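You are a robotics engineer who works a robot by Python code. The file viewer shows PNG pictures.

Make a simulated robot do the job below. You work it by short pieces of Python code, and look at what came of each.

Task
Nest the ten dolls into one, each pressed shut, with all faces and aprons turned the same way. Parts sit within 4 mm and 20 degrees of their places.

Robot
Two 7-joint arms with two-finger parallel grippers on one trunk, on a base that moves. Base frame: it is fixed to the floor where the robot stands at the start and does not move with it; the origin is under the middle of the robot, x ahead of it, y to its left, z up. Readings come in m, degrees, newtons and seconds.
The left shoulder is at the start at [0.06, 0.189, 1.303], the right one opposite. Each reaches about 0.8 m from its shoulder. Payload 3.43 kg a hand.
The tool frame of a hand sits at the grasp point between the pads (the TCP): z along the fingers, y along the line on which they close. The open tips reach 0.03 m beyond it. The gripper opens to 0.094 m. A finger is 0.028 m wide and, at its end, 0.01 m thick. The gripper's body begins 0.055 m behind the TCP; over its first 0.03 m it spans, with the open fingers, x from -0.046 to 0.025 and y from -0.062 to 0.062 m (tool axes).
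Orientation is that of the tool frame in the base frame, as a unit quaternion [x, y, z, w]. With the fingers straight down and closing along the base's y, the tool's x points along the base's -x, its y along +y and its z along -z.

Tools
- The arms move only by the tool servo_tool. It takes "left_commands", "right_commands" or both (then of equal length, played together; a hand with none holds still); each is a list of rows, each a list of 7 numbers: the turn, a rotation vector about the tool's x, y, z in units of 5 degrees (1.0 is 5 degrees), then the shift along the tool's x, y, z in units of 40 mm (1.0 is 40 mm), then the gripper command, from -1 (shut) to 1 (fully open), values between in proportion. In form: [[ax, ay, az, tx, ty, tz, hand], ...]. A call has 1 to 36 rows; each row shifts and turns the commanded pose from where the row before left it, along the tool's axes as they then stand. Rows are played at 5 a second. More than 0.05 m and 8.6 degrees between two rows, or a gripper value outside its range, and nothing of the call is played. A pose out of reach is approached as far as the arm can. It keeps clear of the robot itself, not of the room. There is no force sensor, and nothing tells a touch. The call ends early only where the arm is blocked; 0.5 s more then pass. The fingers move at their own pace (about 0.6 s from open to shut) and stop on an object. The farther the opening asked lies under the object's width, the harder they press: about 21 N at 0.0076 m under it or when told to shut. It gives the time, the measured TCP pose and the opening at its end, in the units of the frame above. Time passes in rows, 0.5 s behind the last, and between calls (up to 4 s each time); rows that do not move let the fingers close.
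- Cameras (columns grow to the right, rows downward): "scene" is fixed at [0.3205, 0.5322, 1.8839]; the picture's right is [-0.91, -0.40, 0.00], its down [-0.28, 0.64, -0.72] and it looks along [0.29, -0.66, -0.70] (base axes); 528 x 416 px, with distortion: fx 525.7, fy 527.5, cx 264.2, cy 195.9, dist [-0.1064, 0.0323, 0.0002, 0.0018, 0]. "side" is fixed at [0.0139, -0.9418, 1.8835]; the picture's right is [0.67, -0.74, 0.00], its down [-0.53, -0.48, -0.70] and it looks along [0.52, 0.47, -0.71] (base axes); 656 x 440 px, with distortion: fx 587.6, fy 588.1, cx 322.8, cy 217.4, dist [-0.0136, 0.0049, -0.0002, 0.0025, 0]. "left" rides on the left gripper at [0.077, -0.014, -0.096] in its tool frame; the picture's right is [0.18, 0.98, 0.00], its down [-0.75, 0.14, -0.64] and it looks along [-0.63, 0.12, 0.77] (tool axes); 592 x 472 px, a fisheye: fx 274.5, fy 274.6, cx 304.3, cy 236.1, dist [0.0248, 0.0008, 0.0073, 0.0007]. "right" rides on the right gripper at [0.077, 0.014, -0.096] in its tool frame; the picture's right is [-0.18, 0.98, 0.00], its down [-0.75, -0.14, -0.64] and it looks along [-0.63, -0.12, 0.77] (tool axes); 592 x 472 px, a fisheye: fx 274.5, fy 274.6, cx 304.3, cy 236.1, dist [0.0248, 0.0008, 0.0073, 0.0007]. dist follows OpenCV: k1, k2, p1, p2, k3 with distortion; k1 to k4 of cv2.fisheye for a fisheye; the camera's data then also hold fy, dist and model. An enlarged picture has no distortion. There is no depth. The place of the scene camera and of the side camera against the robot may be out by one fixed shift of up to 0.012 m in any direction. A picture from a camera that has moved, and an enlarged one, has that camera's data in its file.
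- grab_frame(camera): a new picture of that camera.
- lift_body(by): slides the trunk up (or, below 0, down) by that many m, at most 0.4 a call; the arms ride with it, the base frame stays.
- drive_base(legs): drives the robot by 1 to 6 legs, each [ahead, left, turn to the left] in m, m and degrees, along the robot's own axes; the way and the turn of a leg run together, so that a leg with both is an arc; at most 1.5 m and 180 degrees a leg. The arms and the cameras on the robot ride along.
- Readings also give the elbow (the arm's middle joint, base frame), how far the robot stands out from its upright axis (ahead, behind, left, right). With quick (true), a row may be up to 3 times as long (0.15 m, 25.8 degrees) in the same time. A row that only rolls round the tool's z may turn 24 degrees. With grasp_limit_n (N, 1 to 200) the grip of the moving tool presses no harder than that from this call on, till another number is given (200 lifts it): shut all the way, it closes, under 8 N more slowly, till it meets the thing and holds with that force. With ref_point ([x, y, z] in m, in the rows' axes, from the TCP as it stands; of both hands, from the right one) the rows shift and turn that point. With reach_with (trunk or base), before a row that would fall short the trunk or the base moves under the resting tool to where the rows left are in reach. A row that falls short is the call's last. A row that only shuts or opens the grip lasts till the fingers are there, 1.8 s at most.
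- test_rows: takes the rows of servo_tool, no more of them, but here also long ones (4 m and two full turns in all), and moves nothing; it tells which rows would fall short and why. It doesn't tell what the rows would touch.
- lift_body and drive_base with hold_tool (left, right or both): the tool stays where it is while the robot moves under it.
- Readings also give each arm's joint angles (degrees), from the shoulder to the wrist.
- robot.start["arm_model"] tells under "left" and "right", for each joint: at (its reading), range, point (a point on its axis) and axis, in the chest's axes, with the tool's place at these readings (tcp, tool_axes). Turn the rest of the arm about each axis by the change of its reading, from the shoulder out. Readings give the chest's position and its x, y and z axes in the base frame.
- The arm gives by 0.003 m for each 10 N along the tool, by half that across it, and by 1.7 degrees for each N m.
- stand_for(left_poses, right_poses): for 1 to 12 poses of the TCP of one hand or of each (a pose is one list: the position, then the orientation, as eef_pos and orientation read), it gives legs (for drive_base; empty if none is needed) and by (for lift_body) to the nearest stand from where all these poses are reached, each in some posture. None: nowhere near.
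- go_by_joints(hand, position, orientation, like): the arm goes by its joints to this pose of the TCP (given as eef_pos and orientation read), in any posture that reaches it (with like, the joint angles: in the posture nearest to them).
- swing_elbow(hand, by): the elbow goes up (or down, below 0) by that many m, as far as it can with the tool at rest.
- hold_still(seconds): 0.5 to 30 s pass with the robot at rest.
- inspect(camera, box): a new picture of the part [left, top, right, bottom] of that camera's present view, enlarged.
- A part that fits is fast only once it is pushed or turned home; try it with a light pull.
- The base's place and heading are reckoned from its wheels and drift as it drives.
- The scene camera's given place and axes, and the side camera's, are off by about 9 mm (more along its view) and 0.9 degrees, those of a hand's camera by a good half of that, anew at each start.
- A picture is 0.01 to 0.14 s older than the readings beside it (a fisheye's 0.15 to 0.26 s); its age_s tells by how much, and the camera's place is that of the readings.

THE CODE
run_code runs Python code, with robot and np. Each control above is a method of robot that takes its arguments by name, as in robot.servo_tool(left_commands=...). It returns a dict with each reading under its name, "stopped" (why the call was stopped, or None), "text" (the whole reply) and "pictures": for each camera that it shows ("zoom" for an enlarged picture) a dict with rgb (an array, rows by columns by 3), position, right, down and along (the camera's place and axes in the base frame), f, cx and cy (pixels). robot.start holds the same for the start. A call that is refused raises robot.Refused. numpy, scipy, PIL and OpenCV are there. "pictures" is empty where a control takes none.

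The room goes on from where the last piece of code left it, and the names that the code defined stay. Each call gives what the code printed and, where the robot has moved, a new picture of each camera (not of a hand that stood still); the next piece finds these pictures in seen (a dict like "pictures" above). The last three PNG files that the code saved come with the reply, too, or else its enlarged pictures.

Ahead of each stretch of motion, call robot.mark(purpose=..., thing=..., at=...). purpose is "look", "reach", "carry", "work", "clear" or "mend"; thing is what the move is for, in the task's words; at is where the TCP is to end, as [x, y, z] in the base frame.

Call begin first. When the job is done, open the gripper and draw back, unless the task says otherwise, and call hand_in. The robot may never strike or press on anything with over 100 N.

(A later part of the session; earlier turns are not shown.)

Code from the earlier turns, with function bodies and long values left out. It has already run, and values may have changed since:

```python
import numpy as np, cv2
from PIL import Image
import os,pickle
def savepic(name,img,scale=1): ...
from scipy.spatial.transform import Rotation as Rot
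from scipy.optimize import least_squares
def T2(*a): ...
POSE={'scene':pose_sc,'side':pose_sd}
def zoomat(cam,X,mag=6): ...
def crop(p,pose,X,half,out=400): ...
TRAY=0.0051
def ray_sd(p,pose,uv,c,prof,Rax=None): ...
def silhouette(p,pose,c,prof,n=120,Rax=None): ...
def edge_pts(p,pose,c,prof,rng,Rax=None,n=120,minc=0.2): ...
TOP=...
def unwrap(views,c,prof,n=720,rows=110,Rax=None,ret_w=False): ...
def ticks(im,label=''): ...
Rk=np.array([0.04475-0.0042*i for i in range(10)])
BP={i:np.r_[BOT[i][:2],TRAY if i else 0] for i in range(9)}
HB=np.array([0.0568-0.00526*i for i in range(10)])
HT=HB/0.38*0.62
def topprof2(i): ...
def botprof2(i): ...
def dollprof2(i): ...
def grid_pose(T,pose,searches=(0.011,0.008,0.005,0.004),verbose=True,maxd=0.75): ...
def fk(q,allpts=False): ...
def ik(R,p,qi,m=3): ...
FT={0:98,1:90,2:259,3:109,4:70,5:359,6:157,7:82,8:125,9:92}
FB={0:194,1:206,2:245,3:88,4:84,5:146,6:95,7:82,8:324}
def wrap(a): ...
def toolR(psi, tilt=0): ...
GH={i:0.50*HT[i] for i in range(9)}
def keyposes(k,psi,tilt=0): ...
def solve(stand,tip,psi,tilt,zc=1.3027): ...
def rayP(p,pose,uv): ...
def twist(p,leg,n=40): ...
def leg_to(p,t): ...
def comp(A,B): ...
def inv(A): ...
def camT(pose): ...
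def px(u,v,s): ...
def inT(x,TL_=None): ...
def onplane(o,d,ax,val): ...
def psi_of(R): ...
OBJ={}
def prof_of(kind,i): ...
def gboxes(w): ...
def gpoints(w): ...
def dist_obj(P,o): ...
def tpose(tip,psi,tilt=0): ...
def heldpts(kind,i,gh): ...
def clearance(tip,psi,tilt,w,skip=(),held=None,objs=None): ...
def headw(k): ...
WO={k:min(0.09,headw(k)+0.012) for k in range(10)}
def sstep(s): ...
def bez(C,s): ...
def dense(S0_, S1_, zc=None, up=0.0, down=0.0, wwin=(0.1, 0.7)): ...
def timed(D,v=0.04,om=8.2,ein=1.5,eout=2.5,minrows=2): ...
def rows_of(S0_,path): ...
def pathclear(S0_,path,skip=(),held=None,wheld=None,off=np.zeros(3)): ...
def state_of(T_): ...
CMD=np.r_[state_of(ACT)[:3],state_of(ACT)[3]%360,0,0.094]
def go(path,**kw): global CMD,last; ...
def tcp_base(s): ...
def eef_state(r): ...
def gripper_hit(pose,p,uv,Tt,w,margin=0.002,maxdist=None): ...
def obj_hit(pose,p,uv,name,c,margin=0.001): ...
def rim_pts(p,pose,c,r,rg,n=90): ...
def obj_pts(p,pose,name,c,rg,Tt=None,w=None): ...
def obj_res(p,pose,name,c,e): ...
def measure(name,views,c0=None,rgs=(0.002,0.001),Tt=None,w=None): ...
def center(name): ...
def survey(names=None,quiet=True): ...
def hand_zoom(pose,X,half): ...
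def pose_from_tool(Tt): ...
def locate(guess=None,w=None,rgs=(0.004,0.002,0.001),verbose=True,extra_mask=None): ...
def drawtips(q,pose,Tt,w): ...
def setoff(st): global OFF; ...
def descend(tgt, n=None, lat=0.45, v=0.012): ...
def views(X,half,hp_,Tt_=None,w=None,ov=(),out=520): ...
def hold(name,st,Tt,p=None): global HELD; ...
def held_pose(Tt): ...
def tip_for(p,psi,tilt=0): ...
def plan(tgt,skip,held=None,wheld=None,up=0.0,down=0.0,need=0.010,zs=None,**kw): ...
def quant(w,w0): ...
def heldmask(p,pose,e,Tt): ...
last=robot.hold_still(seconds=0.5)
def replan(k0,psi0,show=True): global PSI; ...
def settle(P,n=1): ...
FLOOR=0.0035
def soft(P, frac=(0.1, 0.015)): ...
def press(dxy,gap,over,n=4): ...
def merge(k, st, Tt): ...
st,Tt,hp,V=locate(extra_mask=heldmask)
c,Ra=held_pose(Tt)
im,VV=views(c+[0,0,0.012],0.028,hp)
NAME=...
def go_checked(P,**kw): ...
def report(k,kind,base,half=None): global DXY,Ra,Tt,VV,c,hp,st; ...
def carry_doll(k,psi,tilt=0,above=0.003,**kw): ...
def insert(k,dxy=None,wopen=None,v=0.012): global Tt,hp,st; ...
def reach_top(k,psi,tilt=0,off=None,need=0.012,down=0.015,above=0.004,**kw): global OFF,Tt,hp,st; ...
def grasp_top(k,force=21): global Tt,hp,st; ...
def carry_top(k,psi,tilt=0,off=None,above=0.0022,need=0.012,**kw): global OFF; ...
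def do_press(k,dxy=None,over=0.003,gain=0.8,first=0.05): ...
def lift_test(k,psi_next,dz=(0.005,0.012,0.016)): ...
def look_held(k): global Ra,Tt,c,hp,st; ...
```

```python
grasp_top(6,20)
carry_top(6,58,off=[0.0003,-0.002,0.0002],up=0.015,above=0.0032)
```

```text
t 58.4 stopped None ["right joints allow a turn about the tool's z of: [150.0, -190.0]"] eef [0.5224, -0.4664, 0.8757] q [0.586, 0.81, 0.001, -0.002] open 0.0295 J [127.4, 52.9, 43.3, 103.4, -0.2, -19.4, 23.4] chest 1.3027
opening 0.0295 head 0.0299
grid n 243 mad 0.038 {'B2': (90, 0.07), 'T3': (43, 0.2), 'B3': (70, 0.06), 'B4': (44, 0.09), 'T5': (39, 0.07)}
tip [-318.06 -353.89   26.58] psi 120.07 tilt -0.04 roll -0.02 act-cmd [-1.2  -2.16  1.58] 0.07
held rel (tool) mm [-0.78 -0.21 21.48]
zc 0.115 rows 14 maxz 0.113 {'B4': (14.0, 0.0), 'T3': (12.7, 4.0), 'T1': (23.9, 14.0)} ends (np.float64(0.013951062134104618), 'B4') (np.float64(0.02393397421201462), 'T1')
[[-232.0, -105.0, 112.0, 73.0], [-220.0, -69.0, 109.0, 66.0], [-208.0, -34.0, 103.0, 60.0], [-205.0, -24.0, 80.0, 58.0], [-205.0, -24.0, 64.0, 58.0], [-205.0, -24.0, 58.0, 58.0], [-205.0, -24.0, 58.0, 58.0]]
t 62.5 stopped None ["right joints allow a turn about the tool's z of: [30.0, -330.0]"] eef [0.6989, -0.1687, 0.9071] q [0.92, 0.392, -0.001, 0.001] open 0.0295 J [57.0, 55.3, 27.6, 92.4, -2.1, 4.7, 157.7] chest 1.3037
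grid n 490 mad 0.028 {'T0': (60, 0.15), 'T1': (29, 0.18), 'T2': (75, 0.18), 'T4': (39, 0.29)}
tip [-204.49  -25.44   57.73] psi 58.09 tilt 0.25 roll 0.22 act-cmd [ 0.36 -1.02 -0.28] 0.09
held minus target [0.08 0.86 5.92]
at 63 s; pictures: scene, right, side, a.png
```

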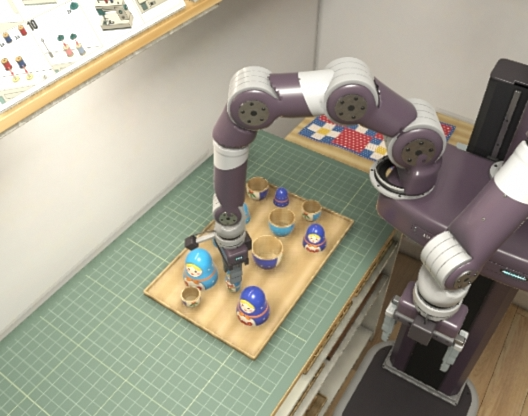

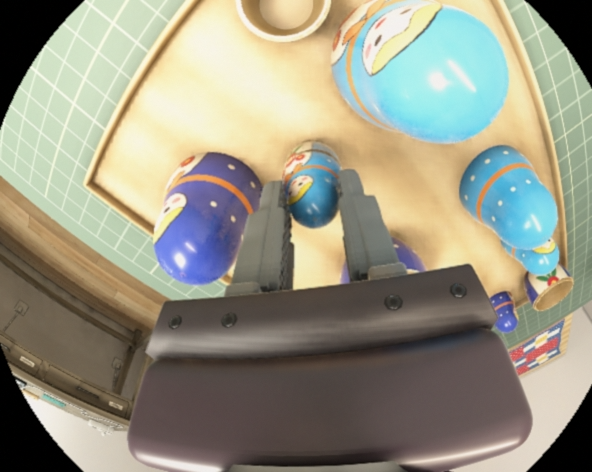

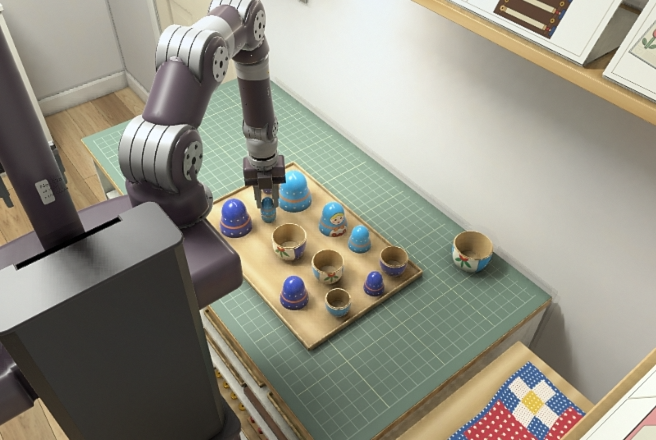

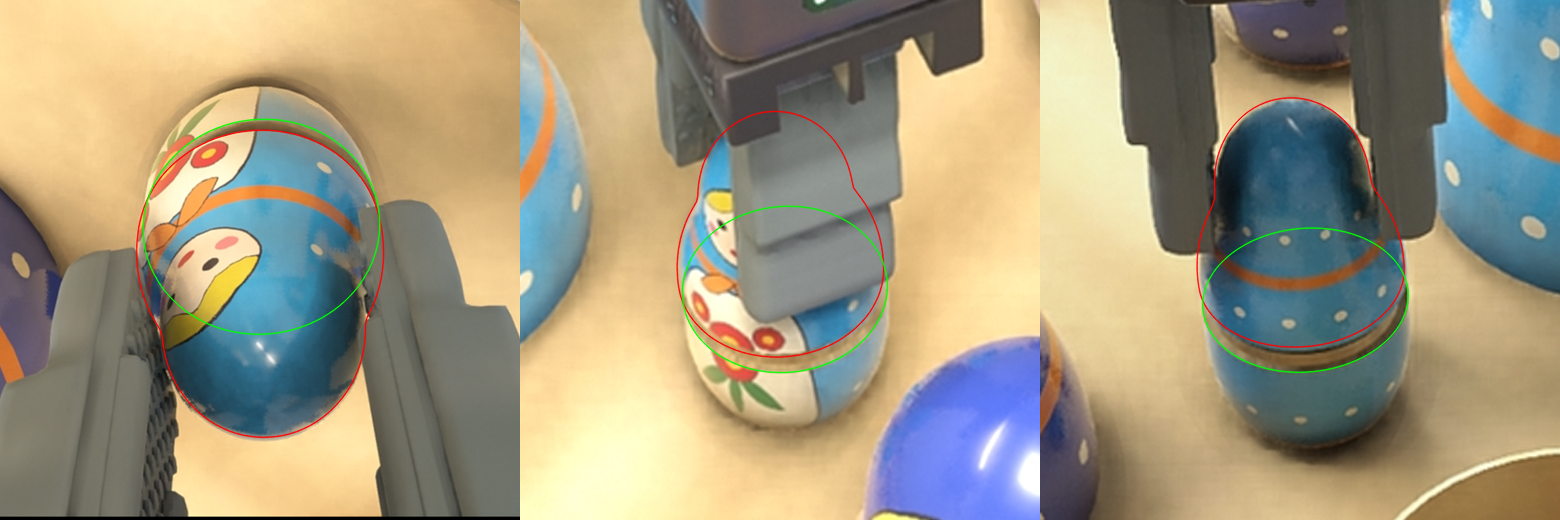

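```python
def press_and_lift(k,psi_next,over=0.004,**kw):
    do_press(k,over=over,**kw);os.replace('a.png','p.png');savepic('p',np.array(Image.open('p.png')))
    if DXY[2]<0.0005 and np.linalg.norm(DXY[:2])<0.002:
        lift_test(k,psi_next);sv=survey([n for n in OBJ if OBJ[n]['i']>=k-2 or n in('T0','T1')])
    else:print('NOT HOME')
press_and_lift(6,109)
```

```text
t 64.0 stopped None ["right joints allow a turn about the tool's z of: [20.0, -330.0]"] eef [0.7004, -0.1703, 0.9005] q [0.92, 0.392, 0.0, 0.001] open 0.0295 J [57.2, 56.5, 27.5, 91.5, -0.7, 4.4, 156.0] chest 1.304
grid n 444 mad 0.029 {'T0': (61, 0.16), 'T1': (19, 0.15), 'T2': (71, 0.2), 'T4': (42, 0.26)}
tip [-204.85  -27.22   51.51] psi 58.07 tilt 0.04 roll 0.21 act-cmd [ 0.06 -2.11  3.41] 0.07
held minus target [-0.25 -0.85 -0.31]
t 65.1 stopped None ["right joints allow a turn about the tool's z of: [30.0, -330.0]"] eef [0.6986, -0.1706, 0.9138] q [0.92, 0.392, -0.001, 0.001] open 0.0295 J [57.1, 53.8, 27.8, 93.4, -2.1, 4.9, 157.6] chest 1.3039
grid n 517 mad 0.028 {'T0': (58, 0.16), 'T1': (31, 0.18), 'T2': (73, 0.2), 'T4': (41, 0.25)}
tip [-205.16  -27.89   64.75] psi 58.10 tilt 0.22 roll 0.24 act-cmd [-0.25 -2.78  0.66] 0.1
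underside at 12.941695478170729
T0 d=-0.0,-0.1 e=0.12 n=[35, 69]; T1 d=-0.2,-0.4 e=0.12 n=[35, 58]; T4 d=-0.2,-0.4 e=0.11 n=[0, 87]; B4 d=-0.1,-0.1 e=0.09 n=[89, 90]; T5 d=-0.0,-0.2 e=0.12 n=[70, 62]; B5 d=-0.2,-0.1 e=0.05 n=[90, 0]
at 65 s; pictures: scene, right, side, p.png, a.png
```

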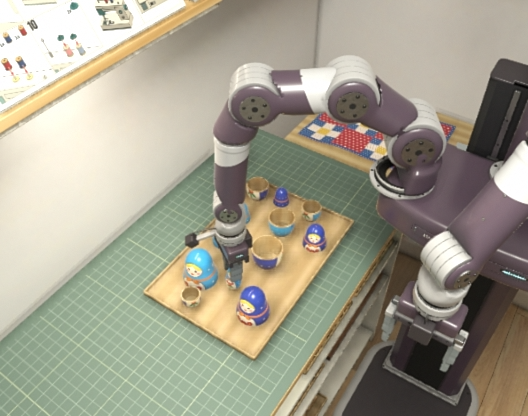

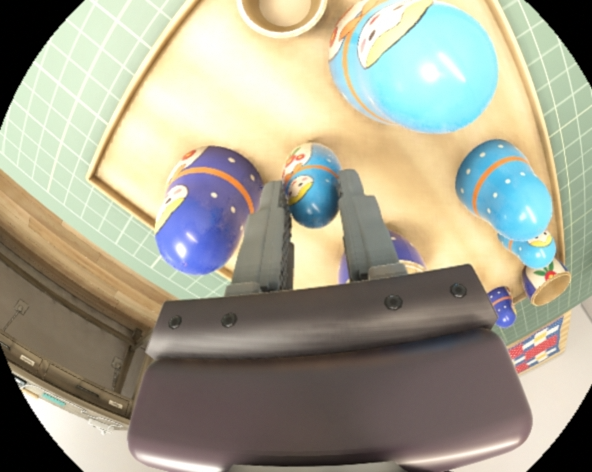

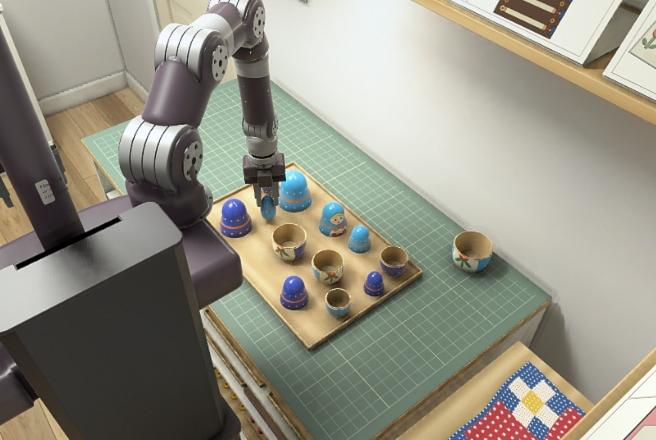

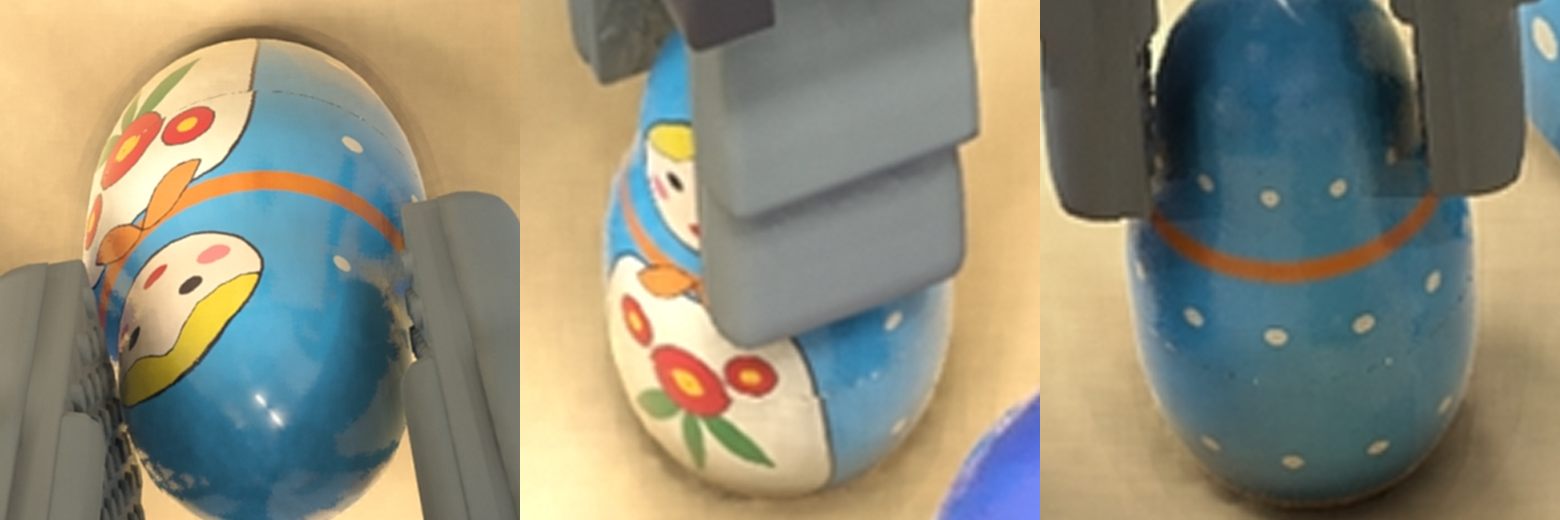

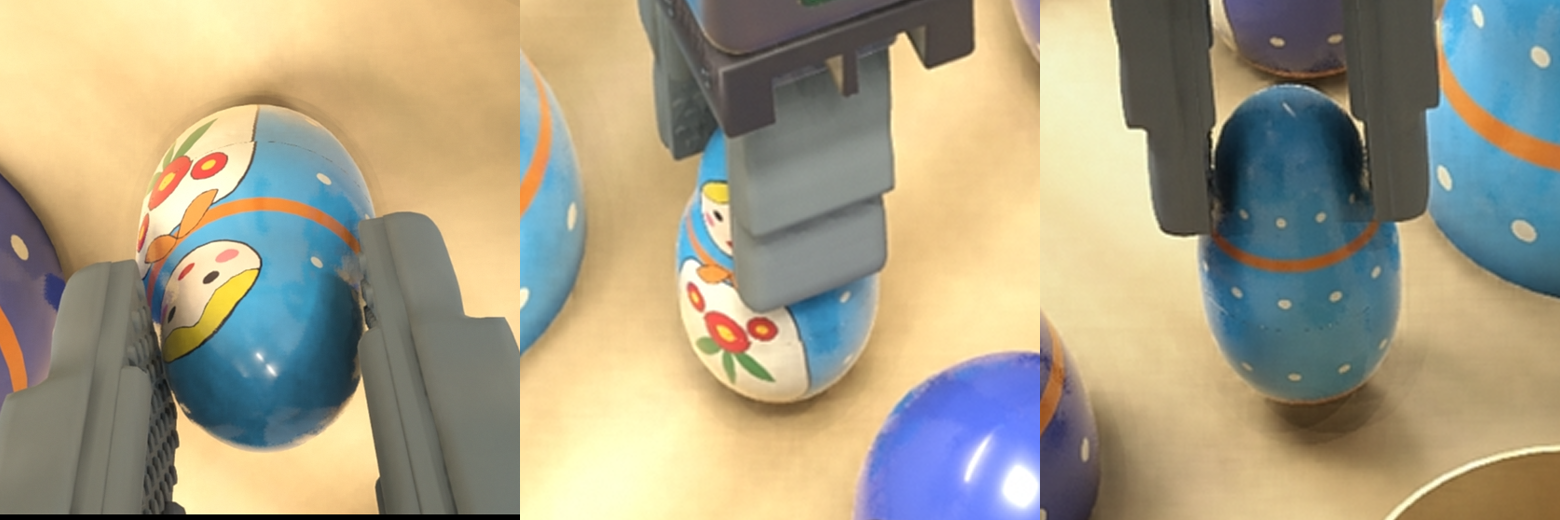

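```python
OFF=np.array([0.0003,-0.002,0.0005,0,0,0])
carry_doll(6,109,above=0.005)
```

```text
zc 0.112 rows 10 maxz 0.111 {'T0': (16.7, 5.5)} ends (np.float64(0.026686836838137044), 'T1') (np.float64(0.028120344937669087), 'T0')
t 67.8 stopped None ["right joints allow a turn about the tool's z of: [60.0, -280.0]"] eef [0.7763, -0.0931, 0.9397] q [0.663, 0.749, -0.003, 0.0] open 0.0295 J [51.8, 62.4, 16.5, 75.5, -0.1, 25.9, 110.1] chest 1.304
grid n 1036 mad 0.043 {'T0': (3, 0.33), 'T1': (42, 0.23), 'B5': (46, 0.05)}
tip [-144.4    63.39   89.98] psi 108.85 tilt 0.29 roll -0.22 act-cmd [ 0.21 -3.25 -0.06] -0.15
held minus target [-0.18 -1.53 34.67]
at 68 s; pictures: scene, right, side, a.png
```

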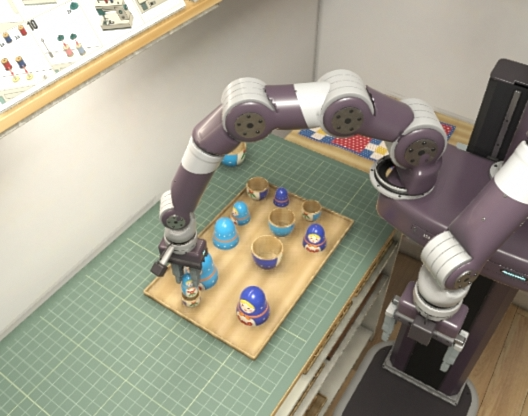

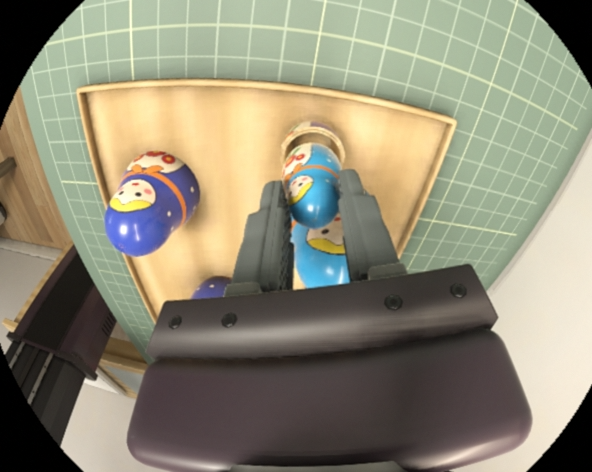

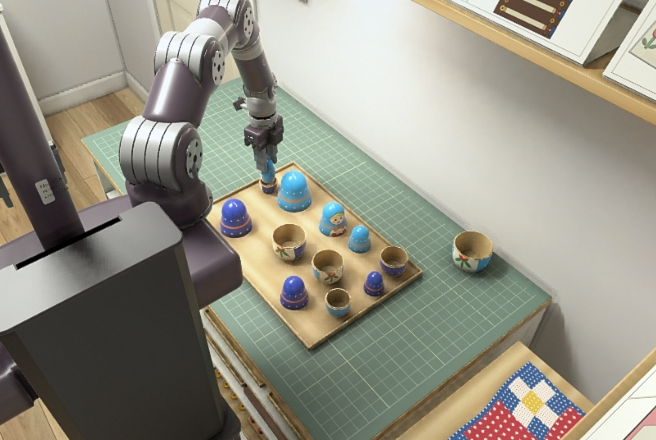

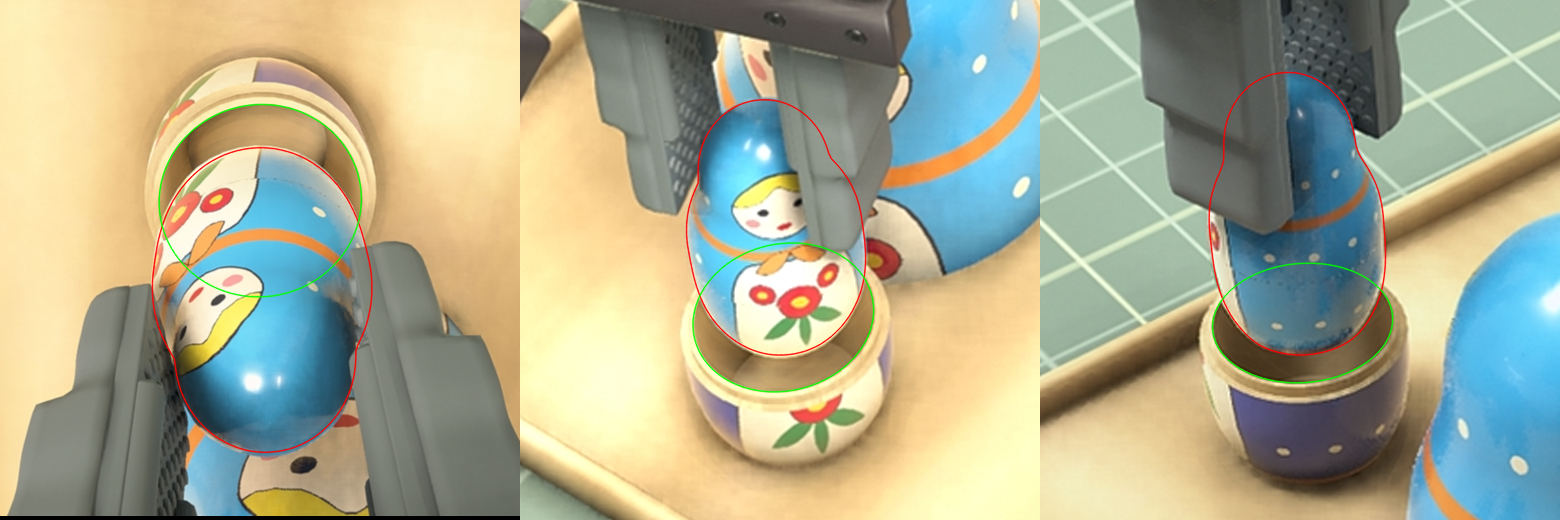

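```python
CMD_=None
_desc=descend
def insert(k,dxy=None,wopen=None,v=0.012,dpsi=0):
    setoff(st);d=DXY.copy()
    if dxy is not None:d[:2]=dxy
    tgt=CMD.copy();tgt[:3]-=d;tgt[2]+=0.0002;tgt[3]+=dpsi
    P=settle(descend(tgt,max(4,int(np.ceil(d[2]/v))+2),lat=0.2),1);go(P)
    e=eef_state(last)[:3]-(CMD+OFF)[:3];print('eef-expected',(e*1000).round(1));assert abs(e[2])<0.006
    robot.mark(purpose='clear',thing=NAME[k],at=tcp_base(CMD+OFF))
    go(np.r_[CMD[:5],wopen or WO[k]])
    ob=OBJ['D%d'%k];ob['held']=False;ob['skip']=True;ob['p']=BP[k-1]+[0,0,FLOOR]
insert(6,dxy=DXY[:2]*0.7,dpsi=2)
reach_top(5,50,off=[-0.0005,-0.002,0.0005])
```

```text
t 69.1 stopped None ["right joints allow a turn about the tool's z of: [60.0, -280.0]"] eef [0.7769, -0.0917, 0.9043] q [0.648, 0.762, -0.002, 0.0] open 0.0295 J [51.5, 68.1, 16.5, 71.1, -0.3, 24.3, 108.6] chest 1.304
eef-expected [-0.5  2.2  1. ]
t 69.9 stopped None ["right joints allow a turn about the tool's z of: [60.0, -280.0]"] eef [0.7771, -0.0913, 0.9039] q [0.648, 0.762, -0.002, 0.0] open 0.0414 J [51.4, 68.3, 16.4, 70.9, -0.4, 24.5, 108.6] chest 1.304
zc 0.118 rows 15 maxz 0.116 {'T0': (13.6, 3.5), 'B3': (17.1, 15.0)} ends (np.float64(0.03621156244930437), 'T0') (np.float64(0.017122398911143036), 'B3')
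t 74.1 stopped None ["right joints allow a turn about the tool's z of: [60.0, -280.0]"] eef [0.6953, -0.5011, 0.907] q [0.946, 0.324, -0.003, -0.001] open 0.0484 J [110.9, 56.9, 27.0, 85.4, -0.5, 10.8, 110.5] chest 1.3039
grid n 567 mad 0.024 {'B2': (90, 0.05), 'T3': (47, 0.16), 'B3': (90, 0.06), 'B4': (17, 0.03), 'T5': (26, 0.12)}
tip [-141.64 -352.63   58.22] psi 49.83 tilt 0.35 roll -0.11 act-cmd [-2.67 -3.5  -0.14] -0.17
T5 d=0.0,-0.2 e=0.17 n=[40, 63]; B5 d=-0.4,0.2 e=0.14 n=[54, 53]; B4 d=-0.1,-0.1 e=0.10 n=[89, 90]
at 74 s; pictures: scene, right, side, a.png
```

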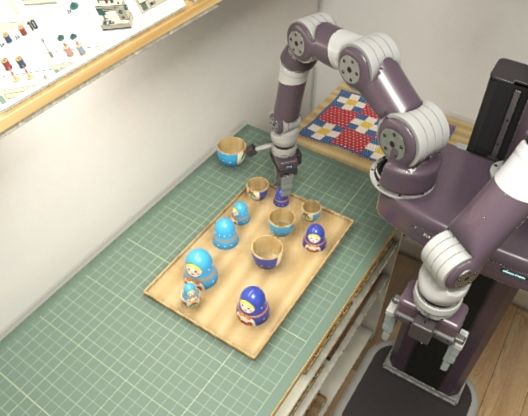

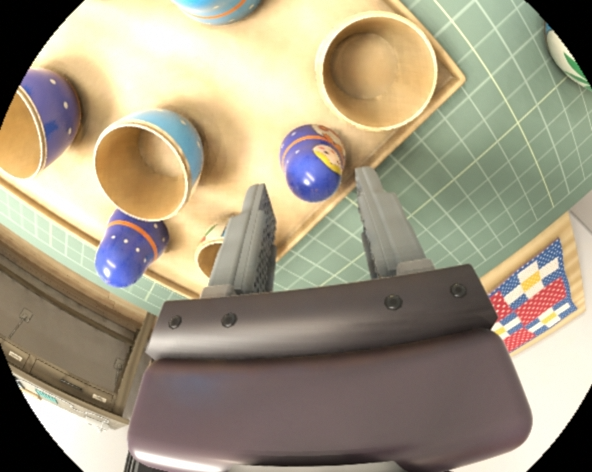

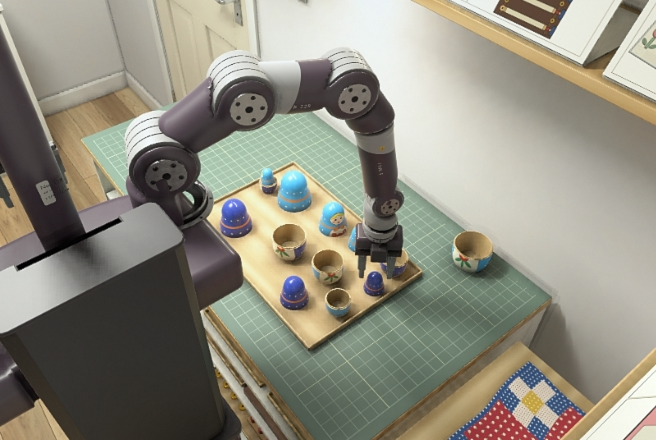

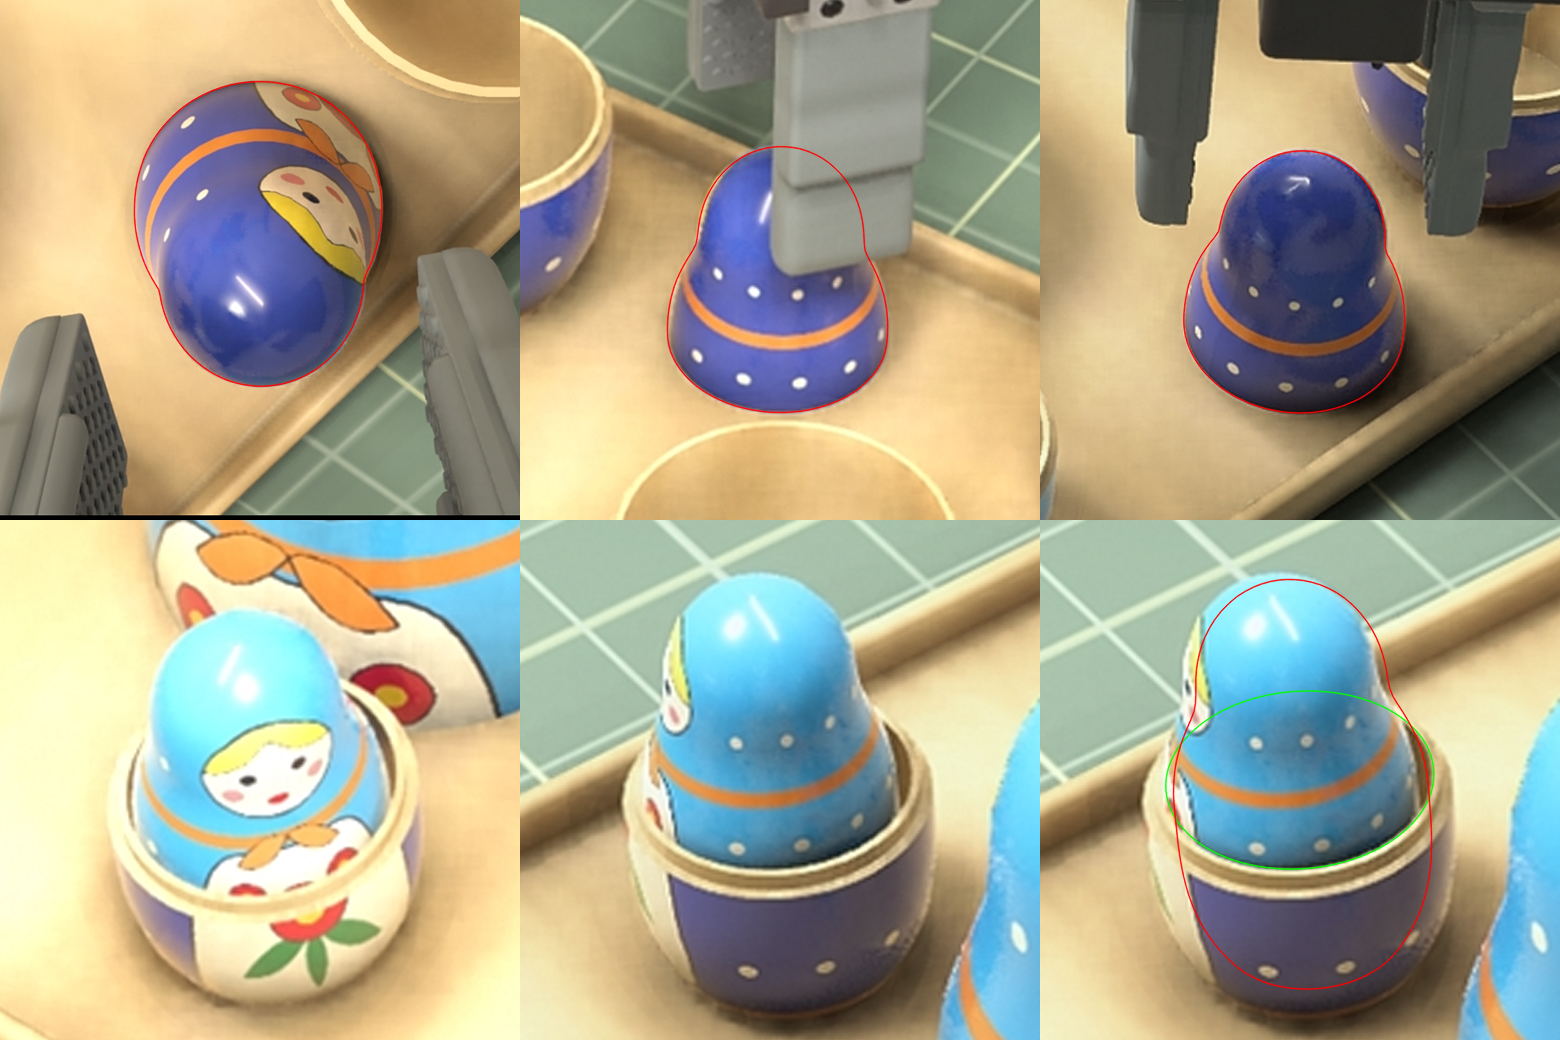

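```python
def fit_inner(k,show=True):
    # pose of doll k standing in bottom k-1, from its head and shoulders
    V=[(zoomat(c_,BP[k-1]+[0,0,HB[k]*1.5]),POSE[c_]) for c_ in POSE]
    cb,e,n=measure('B%d'%(k-1),V)
    x=np.r_[BP[k-1]+[0,0,FLOOR],0,0];pr=dollprof2(k);hc=HB[k]+0.6*HT[k]
    for rg in (0.003,0.0015,0.001):
        Ra=Rot.from_rotvec([x[3]*20,x[4]*20,0]).as_matrix();E=[]
        for p,q in V:
            e_=edge_pts(p,q,x[:3],pr,rg,Ra,n=200);d,j=ray_sd(p,q,e_,x[:3],pr,Ra);E.append(e_[pr[0][j]>HB[k]+0.25*HT[k]])
        f=lambda y:np.r_[np.concatenate([ray_sd(p,q,e_,y[:3],pr,Rot.from_rotvec([y[3]*20,y[4]*20,0]).as_matrix())[0]*1000 for (p,q),e_ in zip(V,E)]),y[3:]*200]
        x=least_squares(f,x,loss='cauchy',f_scale=0.2,x_scale=0.001).x
    Ra=Rot.from_rotvec([x[3]*20,x[4]*20,0]).as_matrix()
    print('bottom moved',((cb-BP[k-1])*1000).round(2),'inner base off',((x[:3]-cb)*1000).round(2),'head off',((x[:3]+Ra[:,2]*hc-cb-[0,0,hc])*1000).round(2),'tilt',np.degrees(x[3:]*20).round(1),[len(e_) for e_ in E])
    a=ticks(unwrap(V,x[:3],pr,rows=200,Rax=Ra)[:110],'D%d'%k);b=ticks(unwrap(V,cb,botprof2(k-1),rows=90),'B%d'%(k-1))
    return cb,x,np.vstack([a,b])
cb,x,im=fit_inner(6)
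pz=hand_zoom(hp,center('T5'),0.045)
savepic('a',np.vstack([im,ticks(unwrap([(pz,hp)],TOP[5],topprof2(5),rows=160),'T5')]),1.8)
```

```text
bottom moved [-0.43  0.2   0.  ] inner base off [-3.01 -3.79  4.47] head off [-0.76  1.11  4.18] tilt [-5.6  2.6] [54, 57]
at 74 s; pictures: a.png
```

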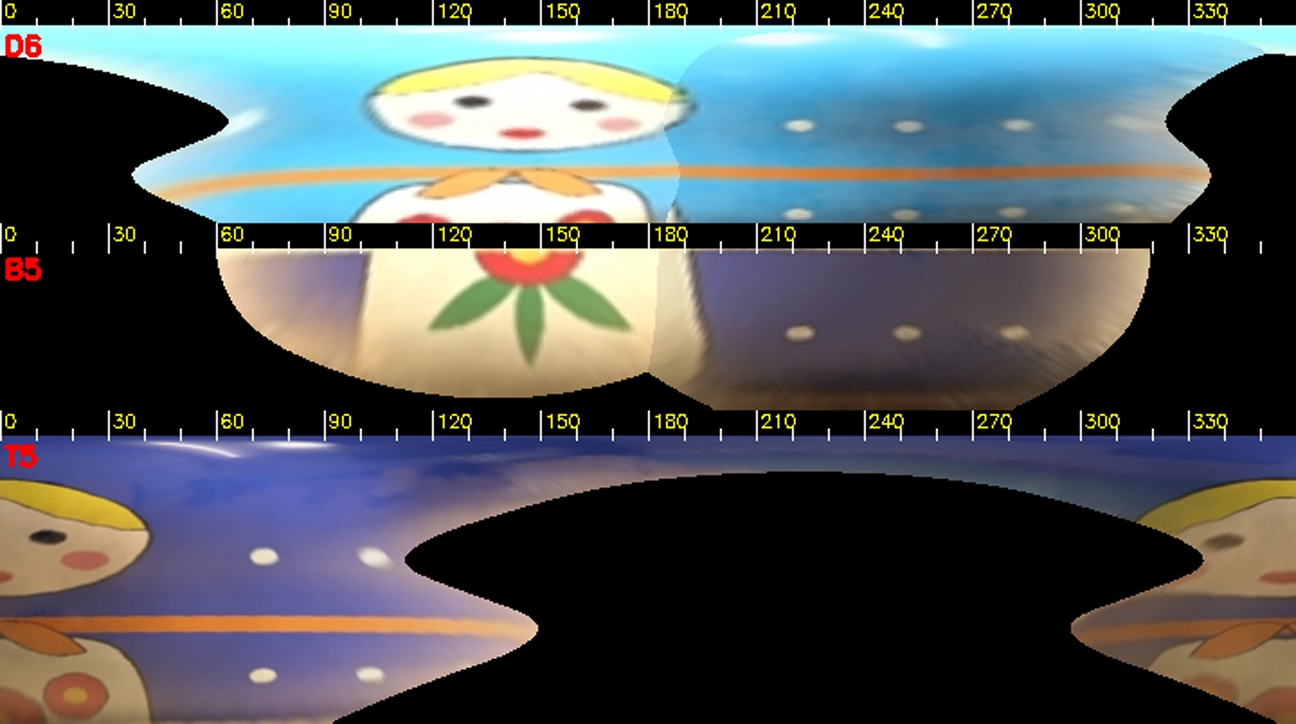

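```python
def fit_inner(k):
    V=[(zoomat(c_,BP[k-1]+[0,0,HB[k]*1.5],6 if k>2 else 5),POSE[c_]) for c_ in POSE]
    cb,e,n=measure('B%d'%(k-1),V)
    x=BP[k-1]+[0,0,FLOOR];pr=dollprof2(k)
    for rg in (0.003,0.0015,0.001):
        E=[]
        for p,q in V:
            e_=edge_pts(p,q,x,pr,rg,n=200)
            if len(e_):e_=e_[pr[0][ray_sd(p,q,e_,x,pr)[1]]>HB[k]+0.25*HT[k]]
            E.append(e_)
        x=least_squares(lambda y:np.r_[np.concatenate([ray_sd(p,q,e_,y,pr)[0]*1000 for (p,q),e_ in zip(V,E) if len(e_)]),(y[2]-BP[k-1][2]-FLOOR)*300],x,loss='cauchy',f_scale=0.2,x_scale=0.001).x
    print('bottom moved',((cb-BP[k-1])*1000).round(2),n,'inner off',((x-cb)*1000).round(2),[len(e_) for e_ in E])
    a=ticks(unwrap(V,x,pr,rows=260)[:150],'D%d'%k);b=ticks(unwrap(V,cb,botprof2(k-1),rows=90),'B%d'%(k-1))
    return cb,x,np.vstack([a,b])
cb,x,im=fit_inner(6);savepic('a',im,1.8)
```

```text
bottom moved [-0.43  0.2   0.  ] [53, 53] inner off [-0.72  1.3   4.24] [49, 57]
at 74 s; pictures: a.png
```

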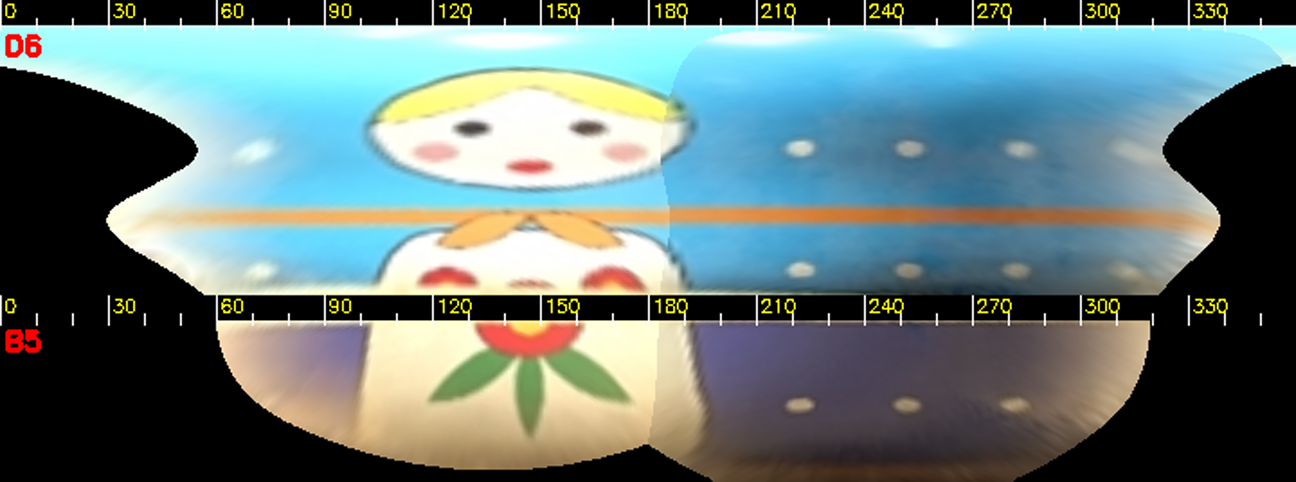

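```python
def upd_bottom(k,cb):
    BP[k]=cb+[0.0001,0.0001,0];OBJ['B%d'%k]['p']=BP[k].copy()
upd_bottom(5,cb);FB[5]=147;FT[5]=358
grasp_top(5,21)
carry_top(5,199,off=[0.0,-0.0016,0.0003],up=0.02,above=0.0032)
```

```text
t 75.7 stopped None ["right joints allow a turn about the tool's z of: [60.0, -280.0]"] eef [0.698, -0.4997, 0.8797] q [0.946, 0.324, -0.004, -0.002] open 0.0347 J [110.4, 62.2, 26.7, 81.0, -0.6, 10.3, 111.1] chest 1.3039
opening 0.0347 head 0.0363
grid n 383 mad 0.023 {'B2': (90, 0.05), 'T3': (52, 0.26), 'B3': (89, 0.05), 'B4': (16, 0.09)}
tip [-138.53 -350.56   30.09] psi 49.83 tilt 0.39 roll -0.17 act-cmd [-1.74 -2.93 -0.04] -0.17
held rel (tool) mm [-0.87 -0.27 24.99]
zc 0.143 rows 24 maxz 0.139 {'B3': (10.4, 0.0), 'T0': (14.0, 18.0)} ends (np.float64(0.010362230456439659), 'B3') (np.float64(0.017714614058752787), 'T0')
[[-144.0, 24.0, 133.0, 184.0], [-145.0, 45.0, 129.0, 192.0], [-145.0, 64.0, 116.0, 199.0], [-145.0, 66.0, 89.0, 199.0], [-145.0, 66.0, 72.0, 199.0], [-145.0, 66.0, 67.0, 199.0], [-145.0, 66.0, 67.0, 199.0]]
t 81.8 stopped None ["right joints allow a turn about the tool's z of: [150.0, -190.0]"] eef [0.7754, -0.0946, 0.9149] q [-0.06, 0.998, -0.001, -0.003] open 0.0344 J [51.8, 64.6, 20.0, 70.4, -0.1, 25.2, 20.2] chest 1.3031
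grid n 996 mad 0.035 {'T0': (58, 0.21), 'T2': (84, 0.12)}
tip [-145.34   64.3    66.52] psi 198.83 tilt -0.10 roll -0.09 act-cmd [-0.02 -1.27 -0.17] -0.17
held minus target [-0.05  0.28  5.93]
at 82 s; pictures: scene, right, side, a.png
```

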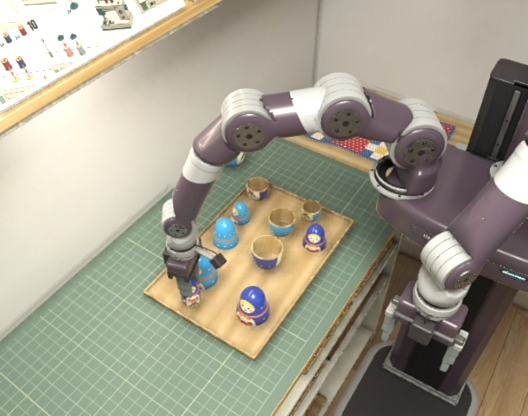

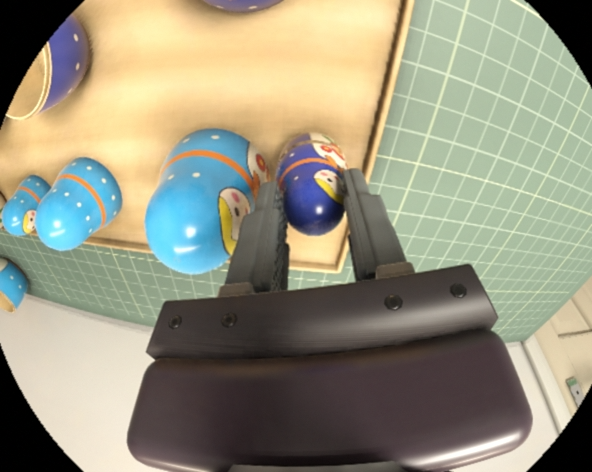

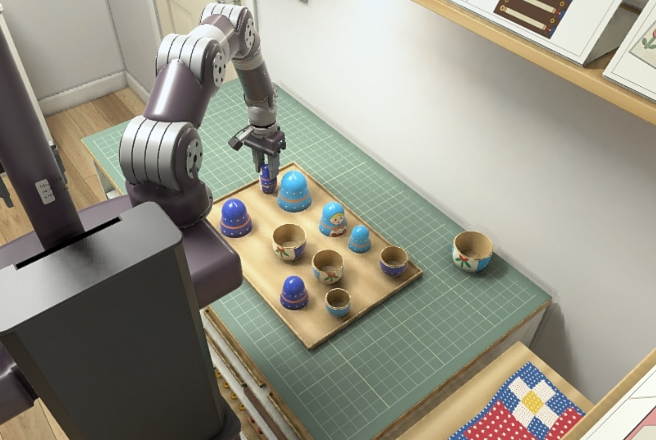

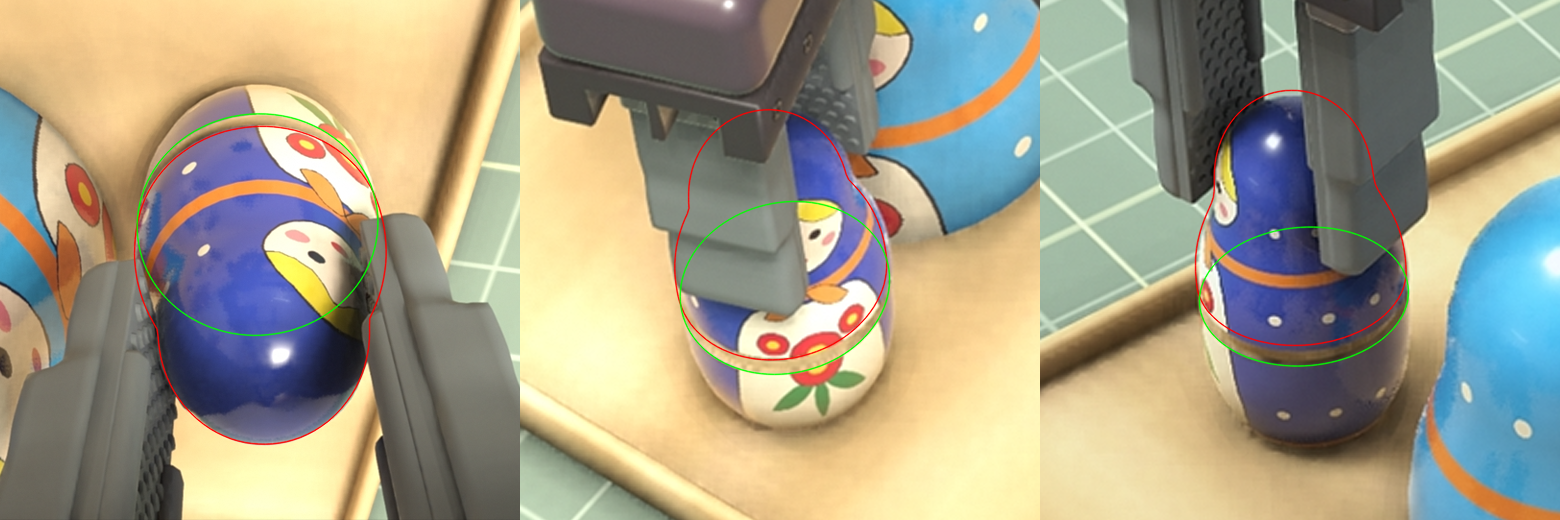

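```python
def refit_held(kind,k,base,tilt=False):
    global c,Ra,DXY
    pr=prof_of(kind,k);x=np.r_[c,0,0];w=last['right_opening'];R0=Ra.copy()
    for rg in (0.002,0.0012,0.0008):
        Rx=Rot.from_rotvec([x[3]*20,x[4]*20,0]).as_matrix()@R0;E=[]
        for p,q in VV:
            e_=edge_pts(p,q,x[:3],pr,rg,Rx,n=240,minc=0.15)
            if len(e_):e_=e_[~gripper_hit(q,p,e_,Tt,w,0.0005,maxdist=np.linalg.norm(q[1]-x[:3]))]
            E.append(e_)
        f=lambda y:np.r_[np.concatenate([ray_sd(p,q,e_,y[:3],pr,Rot.from_rotvec([y[3]*20,y[4]*20,0]).as_matrix()@R0)[0]*1000 for (p,q),e_ in zip(VV,E) if len(e_)]),y[3:]*(500 if tilt else 1e5),(y[:3]-c)*200]
        s=least_squares(f,x,loss='cauchy',f_scale=0.2,x_scale=0.001);x=s.x
    print('refit shift (tool)',(Tt[0].T@(x[:3]-c)*1000).round(2),'tilt',np.degrees(x[3:]*20).round(1),[len(e_) for e_ in E],'mad',np.median(abs(s.fun)).round(2),'minus target',((x[:3]-base)*1000).round(2))
    Rx=Rot.from_rotvec([x[3]*20,x[4]*20,0]).as_matrix()@R0;ims=[]
    for (p,q),e_ in zip(VV,E):
        g=crop(p,q,x[:3]+[0,0,Rk[k]*.6],Rk[k]*1.6,520);uv,_=silhouette(g,q,x[:3],pr,Rax=Rx);cv2.polylines(g['rgb'],[np.round(uv*16).astype(np.int32)],True,(255,0,0),1,cv2.LINE_AA,4)
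        for a_ in e_:cv2.circle(g['rgb'],tuple(np.round((a_-[p['cx'],p['cy']])/p['f']*g['f']+[g['cx'],g['cy']]).astype(int).tolist()),1,(0,255,0),-1)
        ims.append(g['rgb'])
    savepic('b',np.hstack(ims));return x[:3],Rx
def accept(x,Rx,base):
    global c,Ra,DXY
    c=x;Ra=Rx;DXY=c-base;HELD['rel']=Tt[0].T@(c-st[:3]);HELD['Rrel']=Tt[0].T@Rx
x,Rx=refit_held('top',5,BP[5]+[0,0,HB[5]])
```

```text
refit shift (tool) [ 0.43 -1.18  0.79] tilt [ 0. -0.] [41, 23, 70] mad 0.19 minus target [-0.08 -0.98  5.14]
at 82 s; pictures: b.png
```

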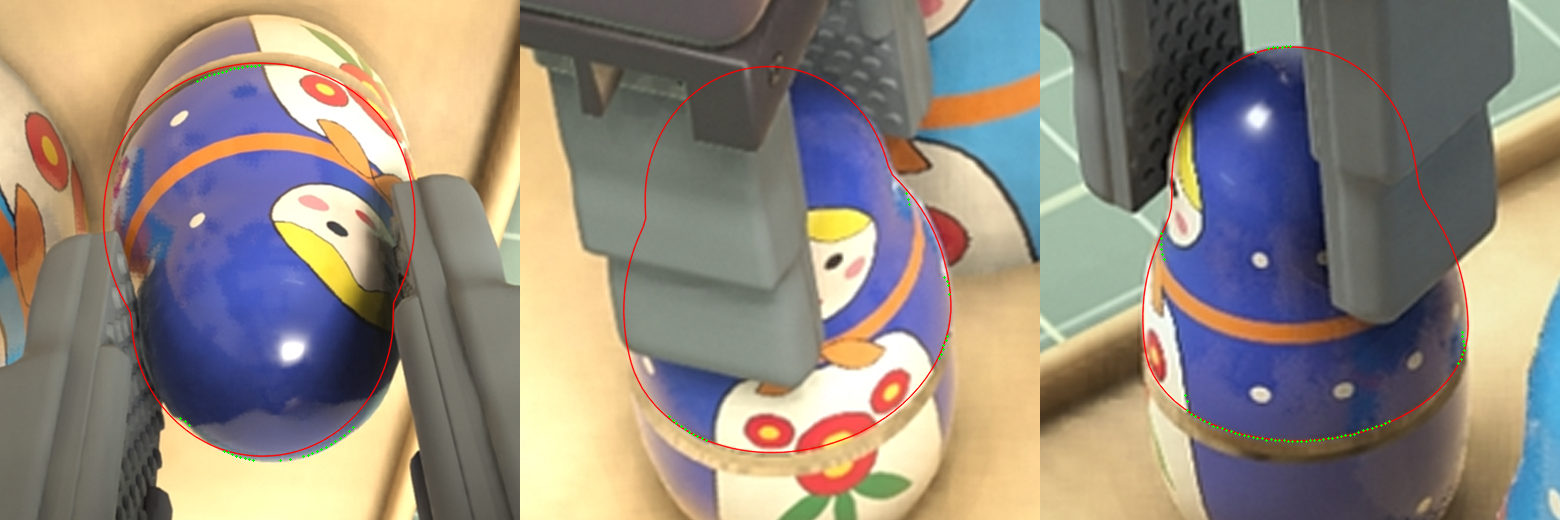

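```python
last=robot.hold_still(seconds=0.5);print(last['right_eef_pos'],last['right_opening'],last['chest axes'])
report(5,'top',BP[5]+[0,0,HB[5]]);x,Rx=refit_held('top',5,BP[5]+[0,0,HB[5]])
```

```text
[0.7753, -0.0946, 0.9149] 0.0344 [[0.1939, 0.981, -0.0014], [-0.981, 0.1939, 0.0019], [0.0021, 0.001, 1.0]]
grid n 994 mad 0.035 {'T0': (56, 0.2), 'T2': (84, 0.15)}
tip [-145.46   63.34   66.16] psi 198.83 tilt -0.10 roll -0.09 act-cmd [-0.15 -2.22 -0.53] -0.17
held minus target [-0.18 -0.68  5.56]
refit shift (tool) [ 0.08 -0.31  0.42] tilt [-0.  0.] [36, 27, 70] mad 0.13 minus target [-0.15 -0.99  5.14]
at 82 s; pictures: scene, side, a.png, b.png
```

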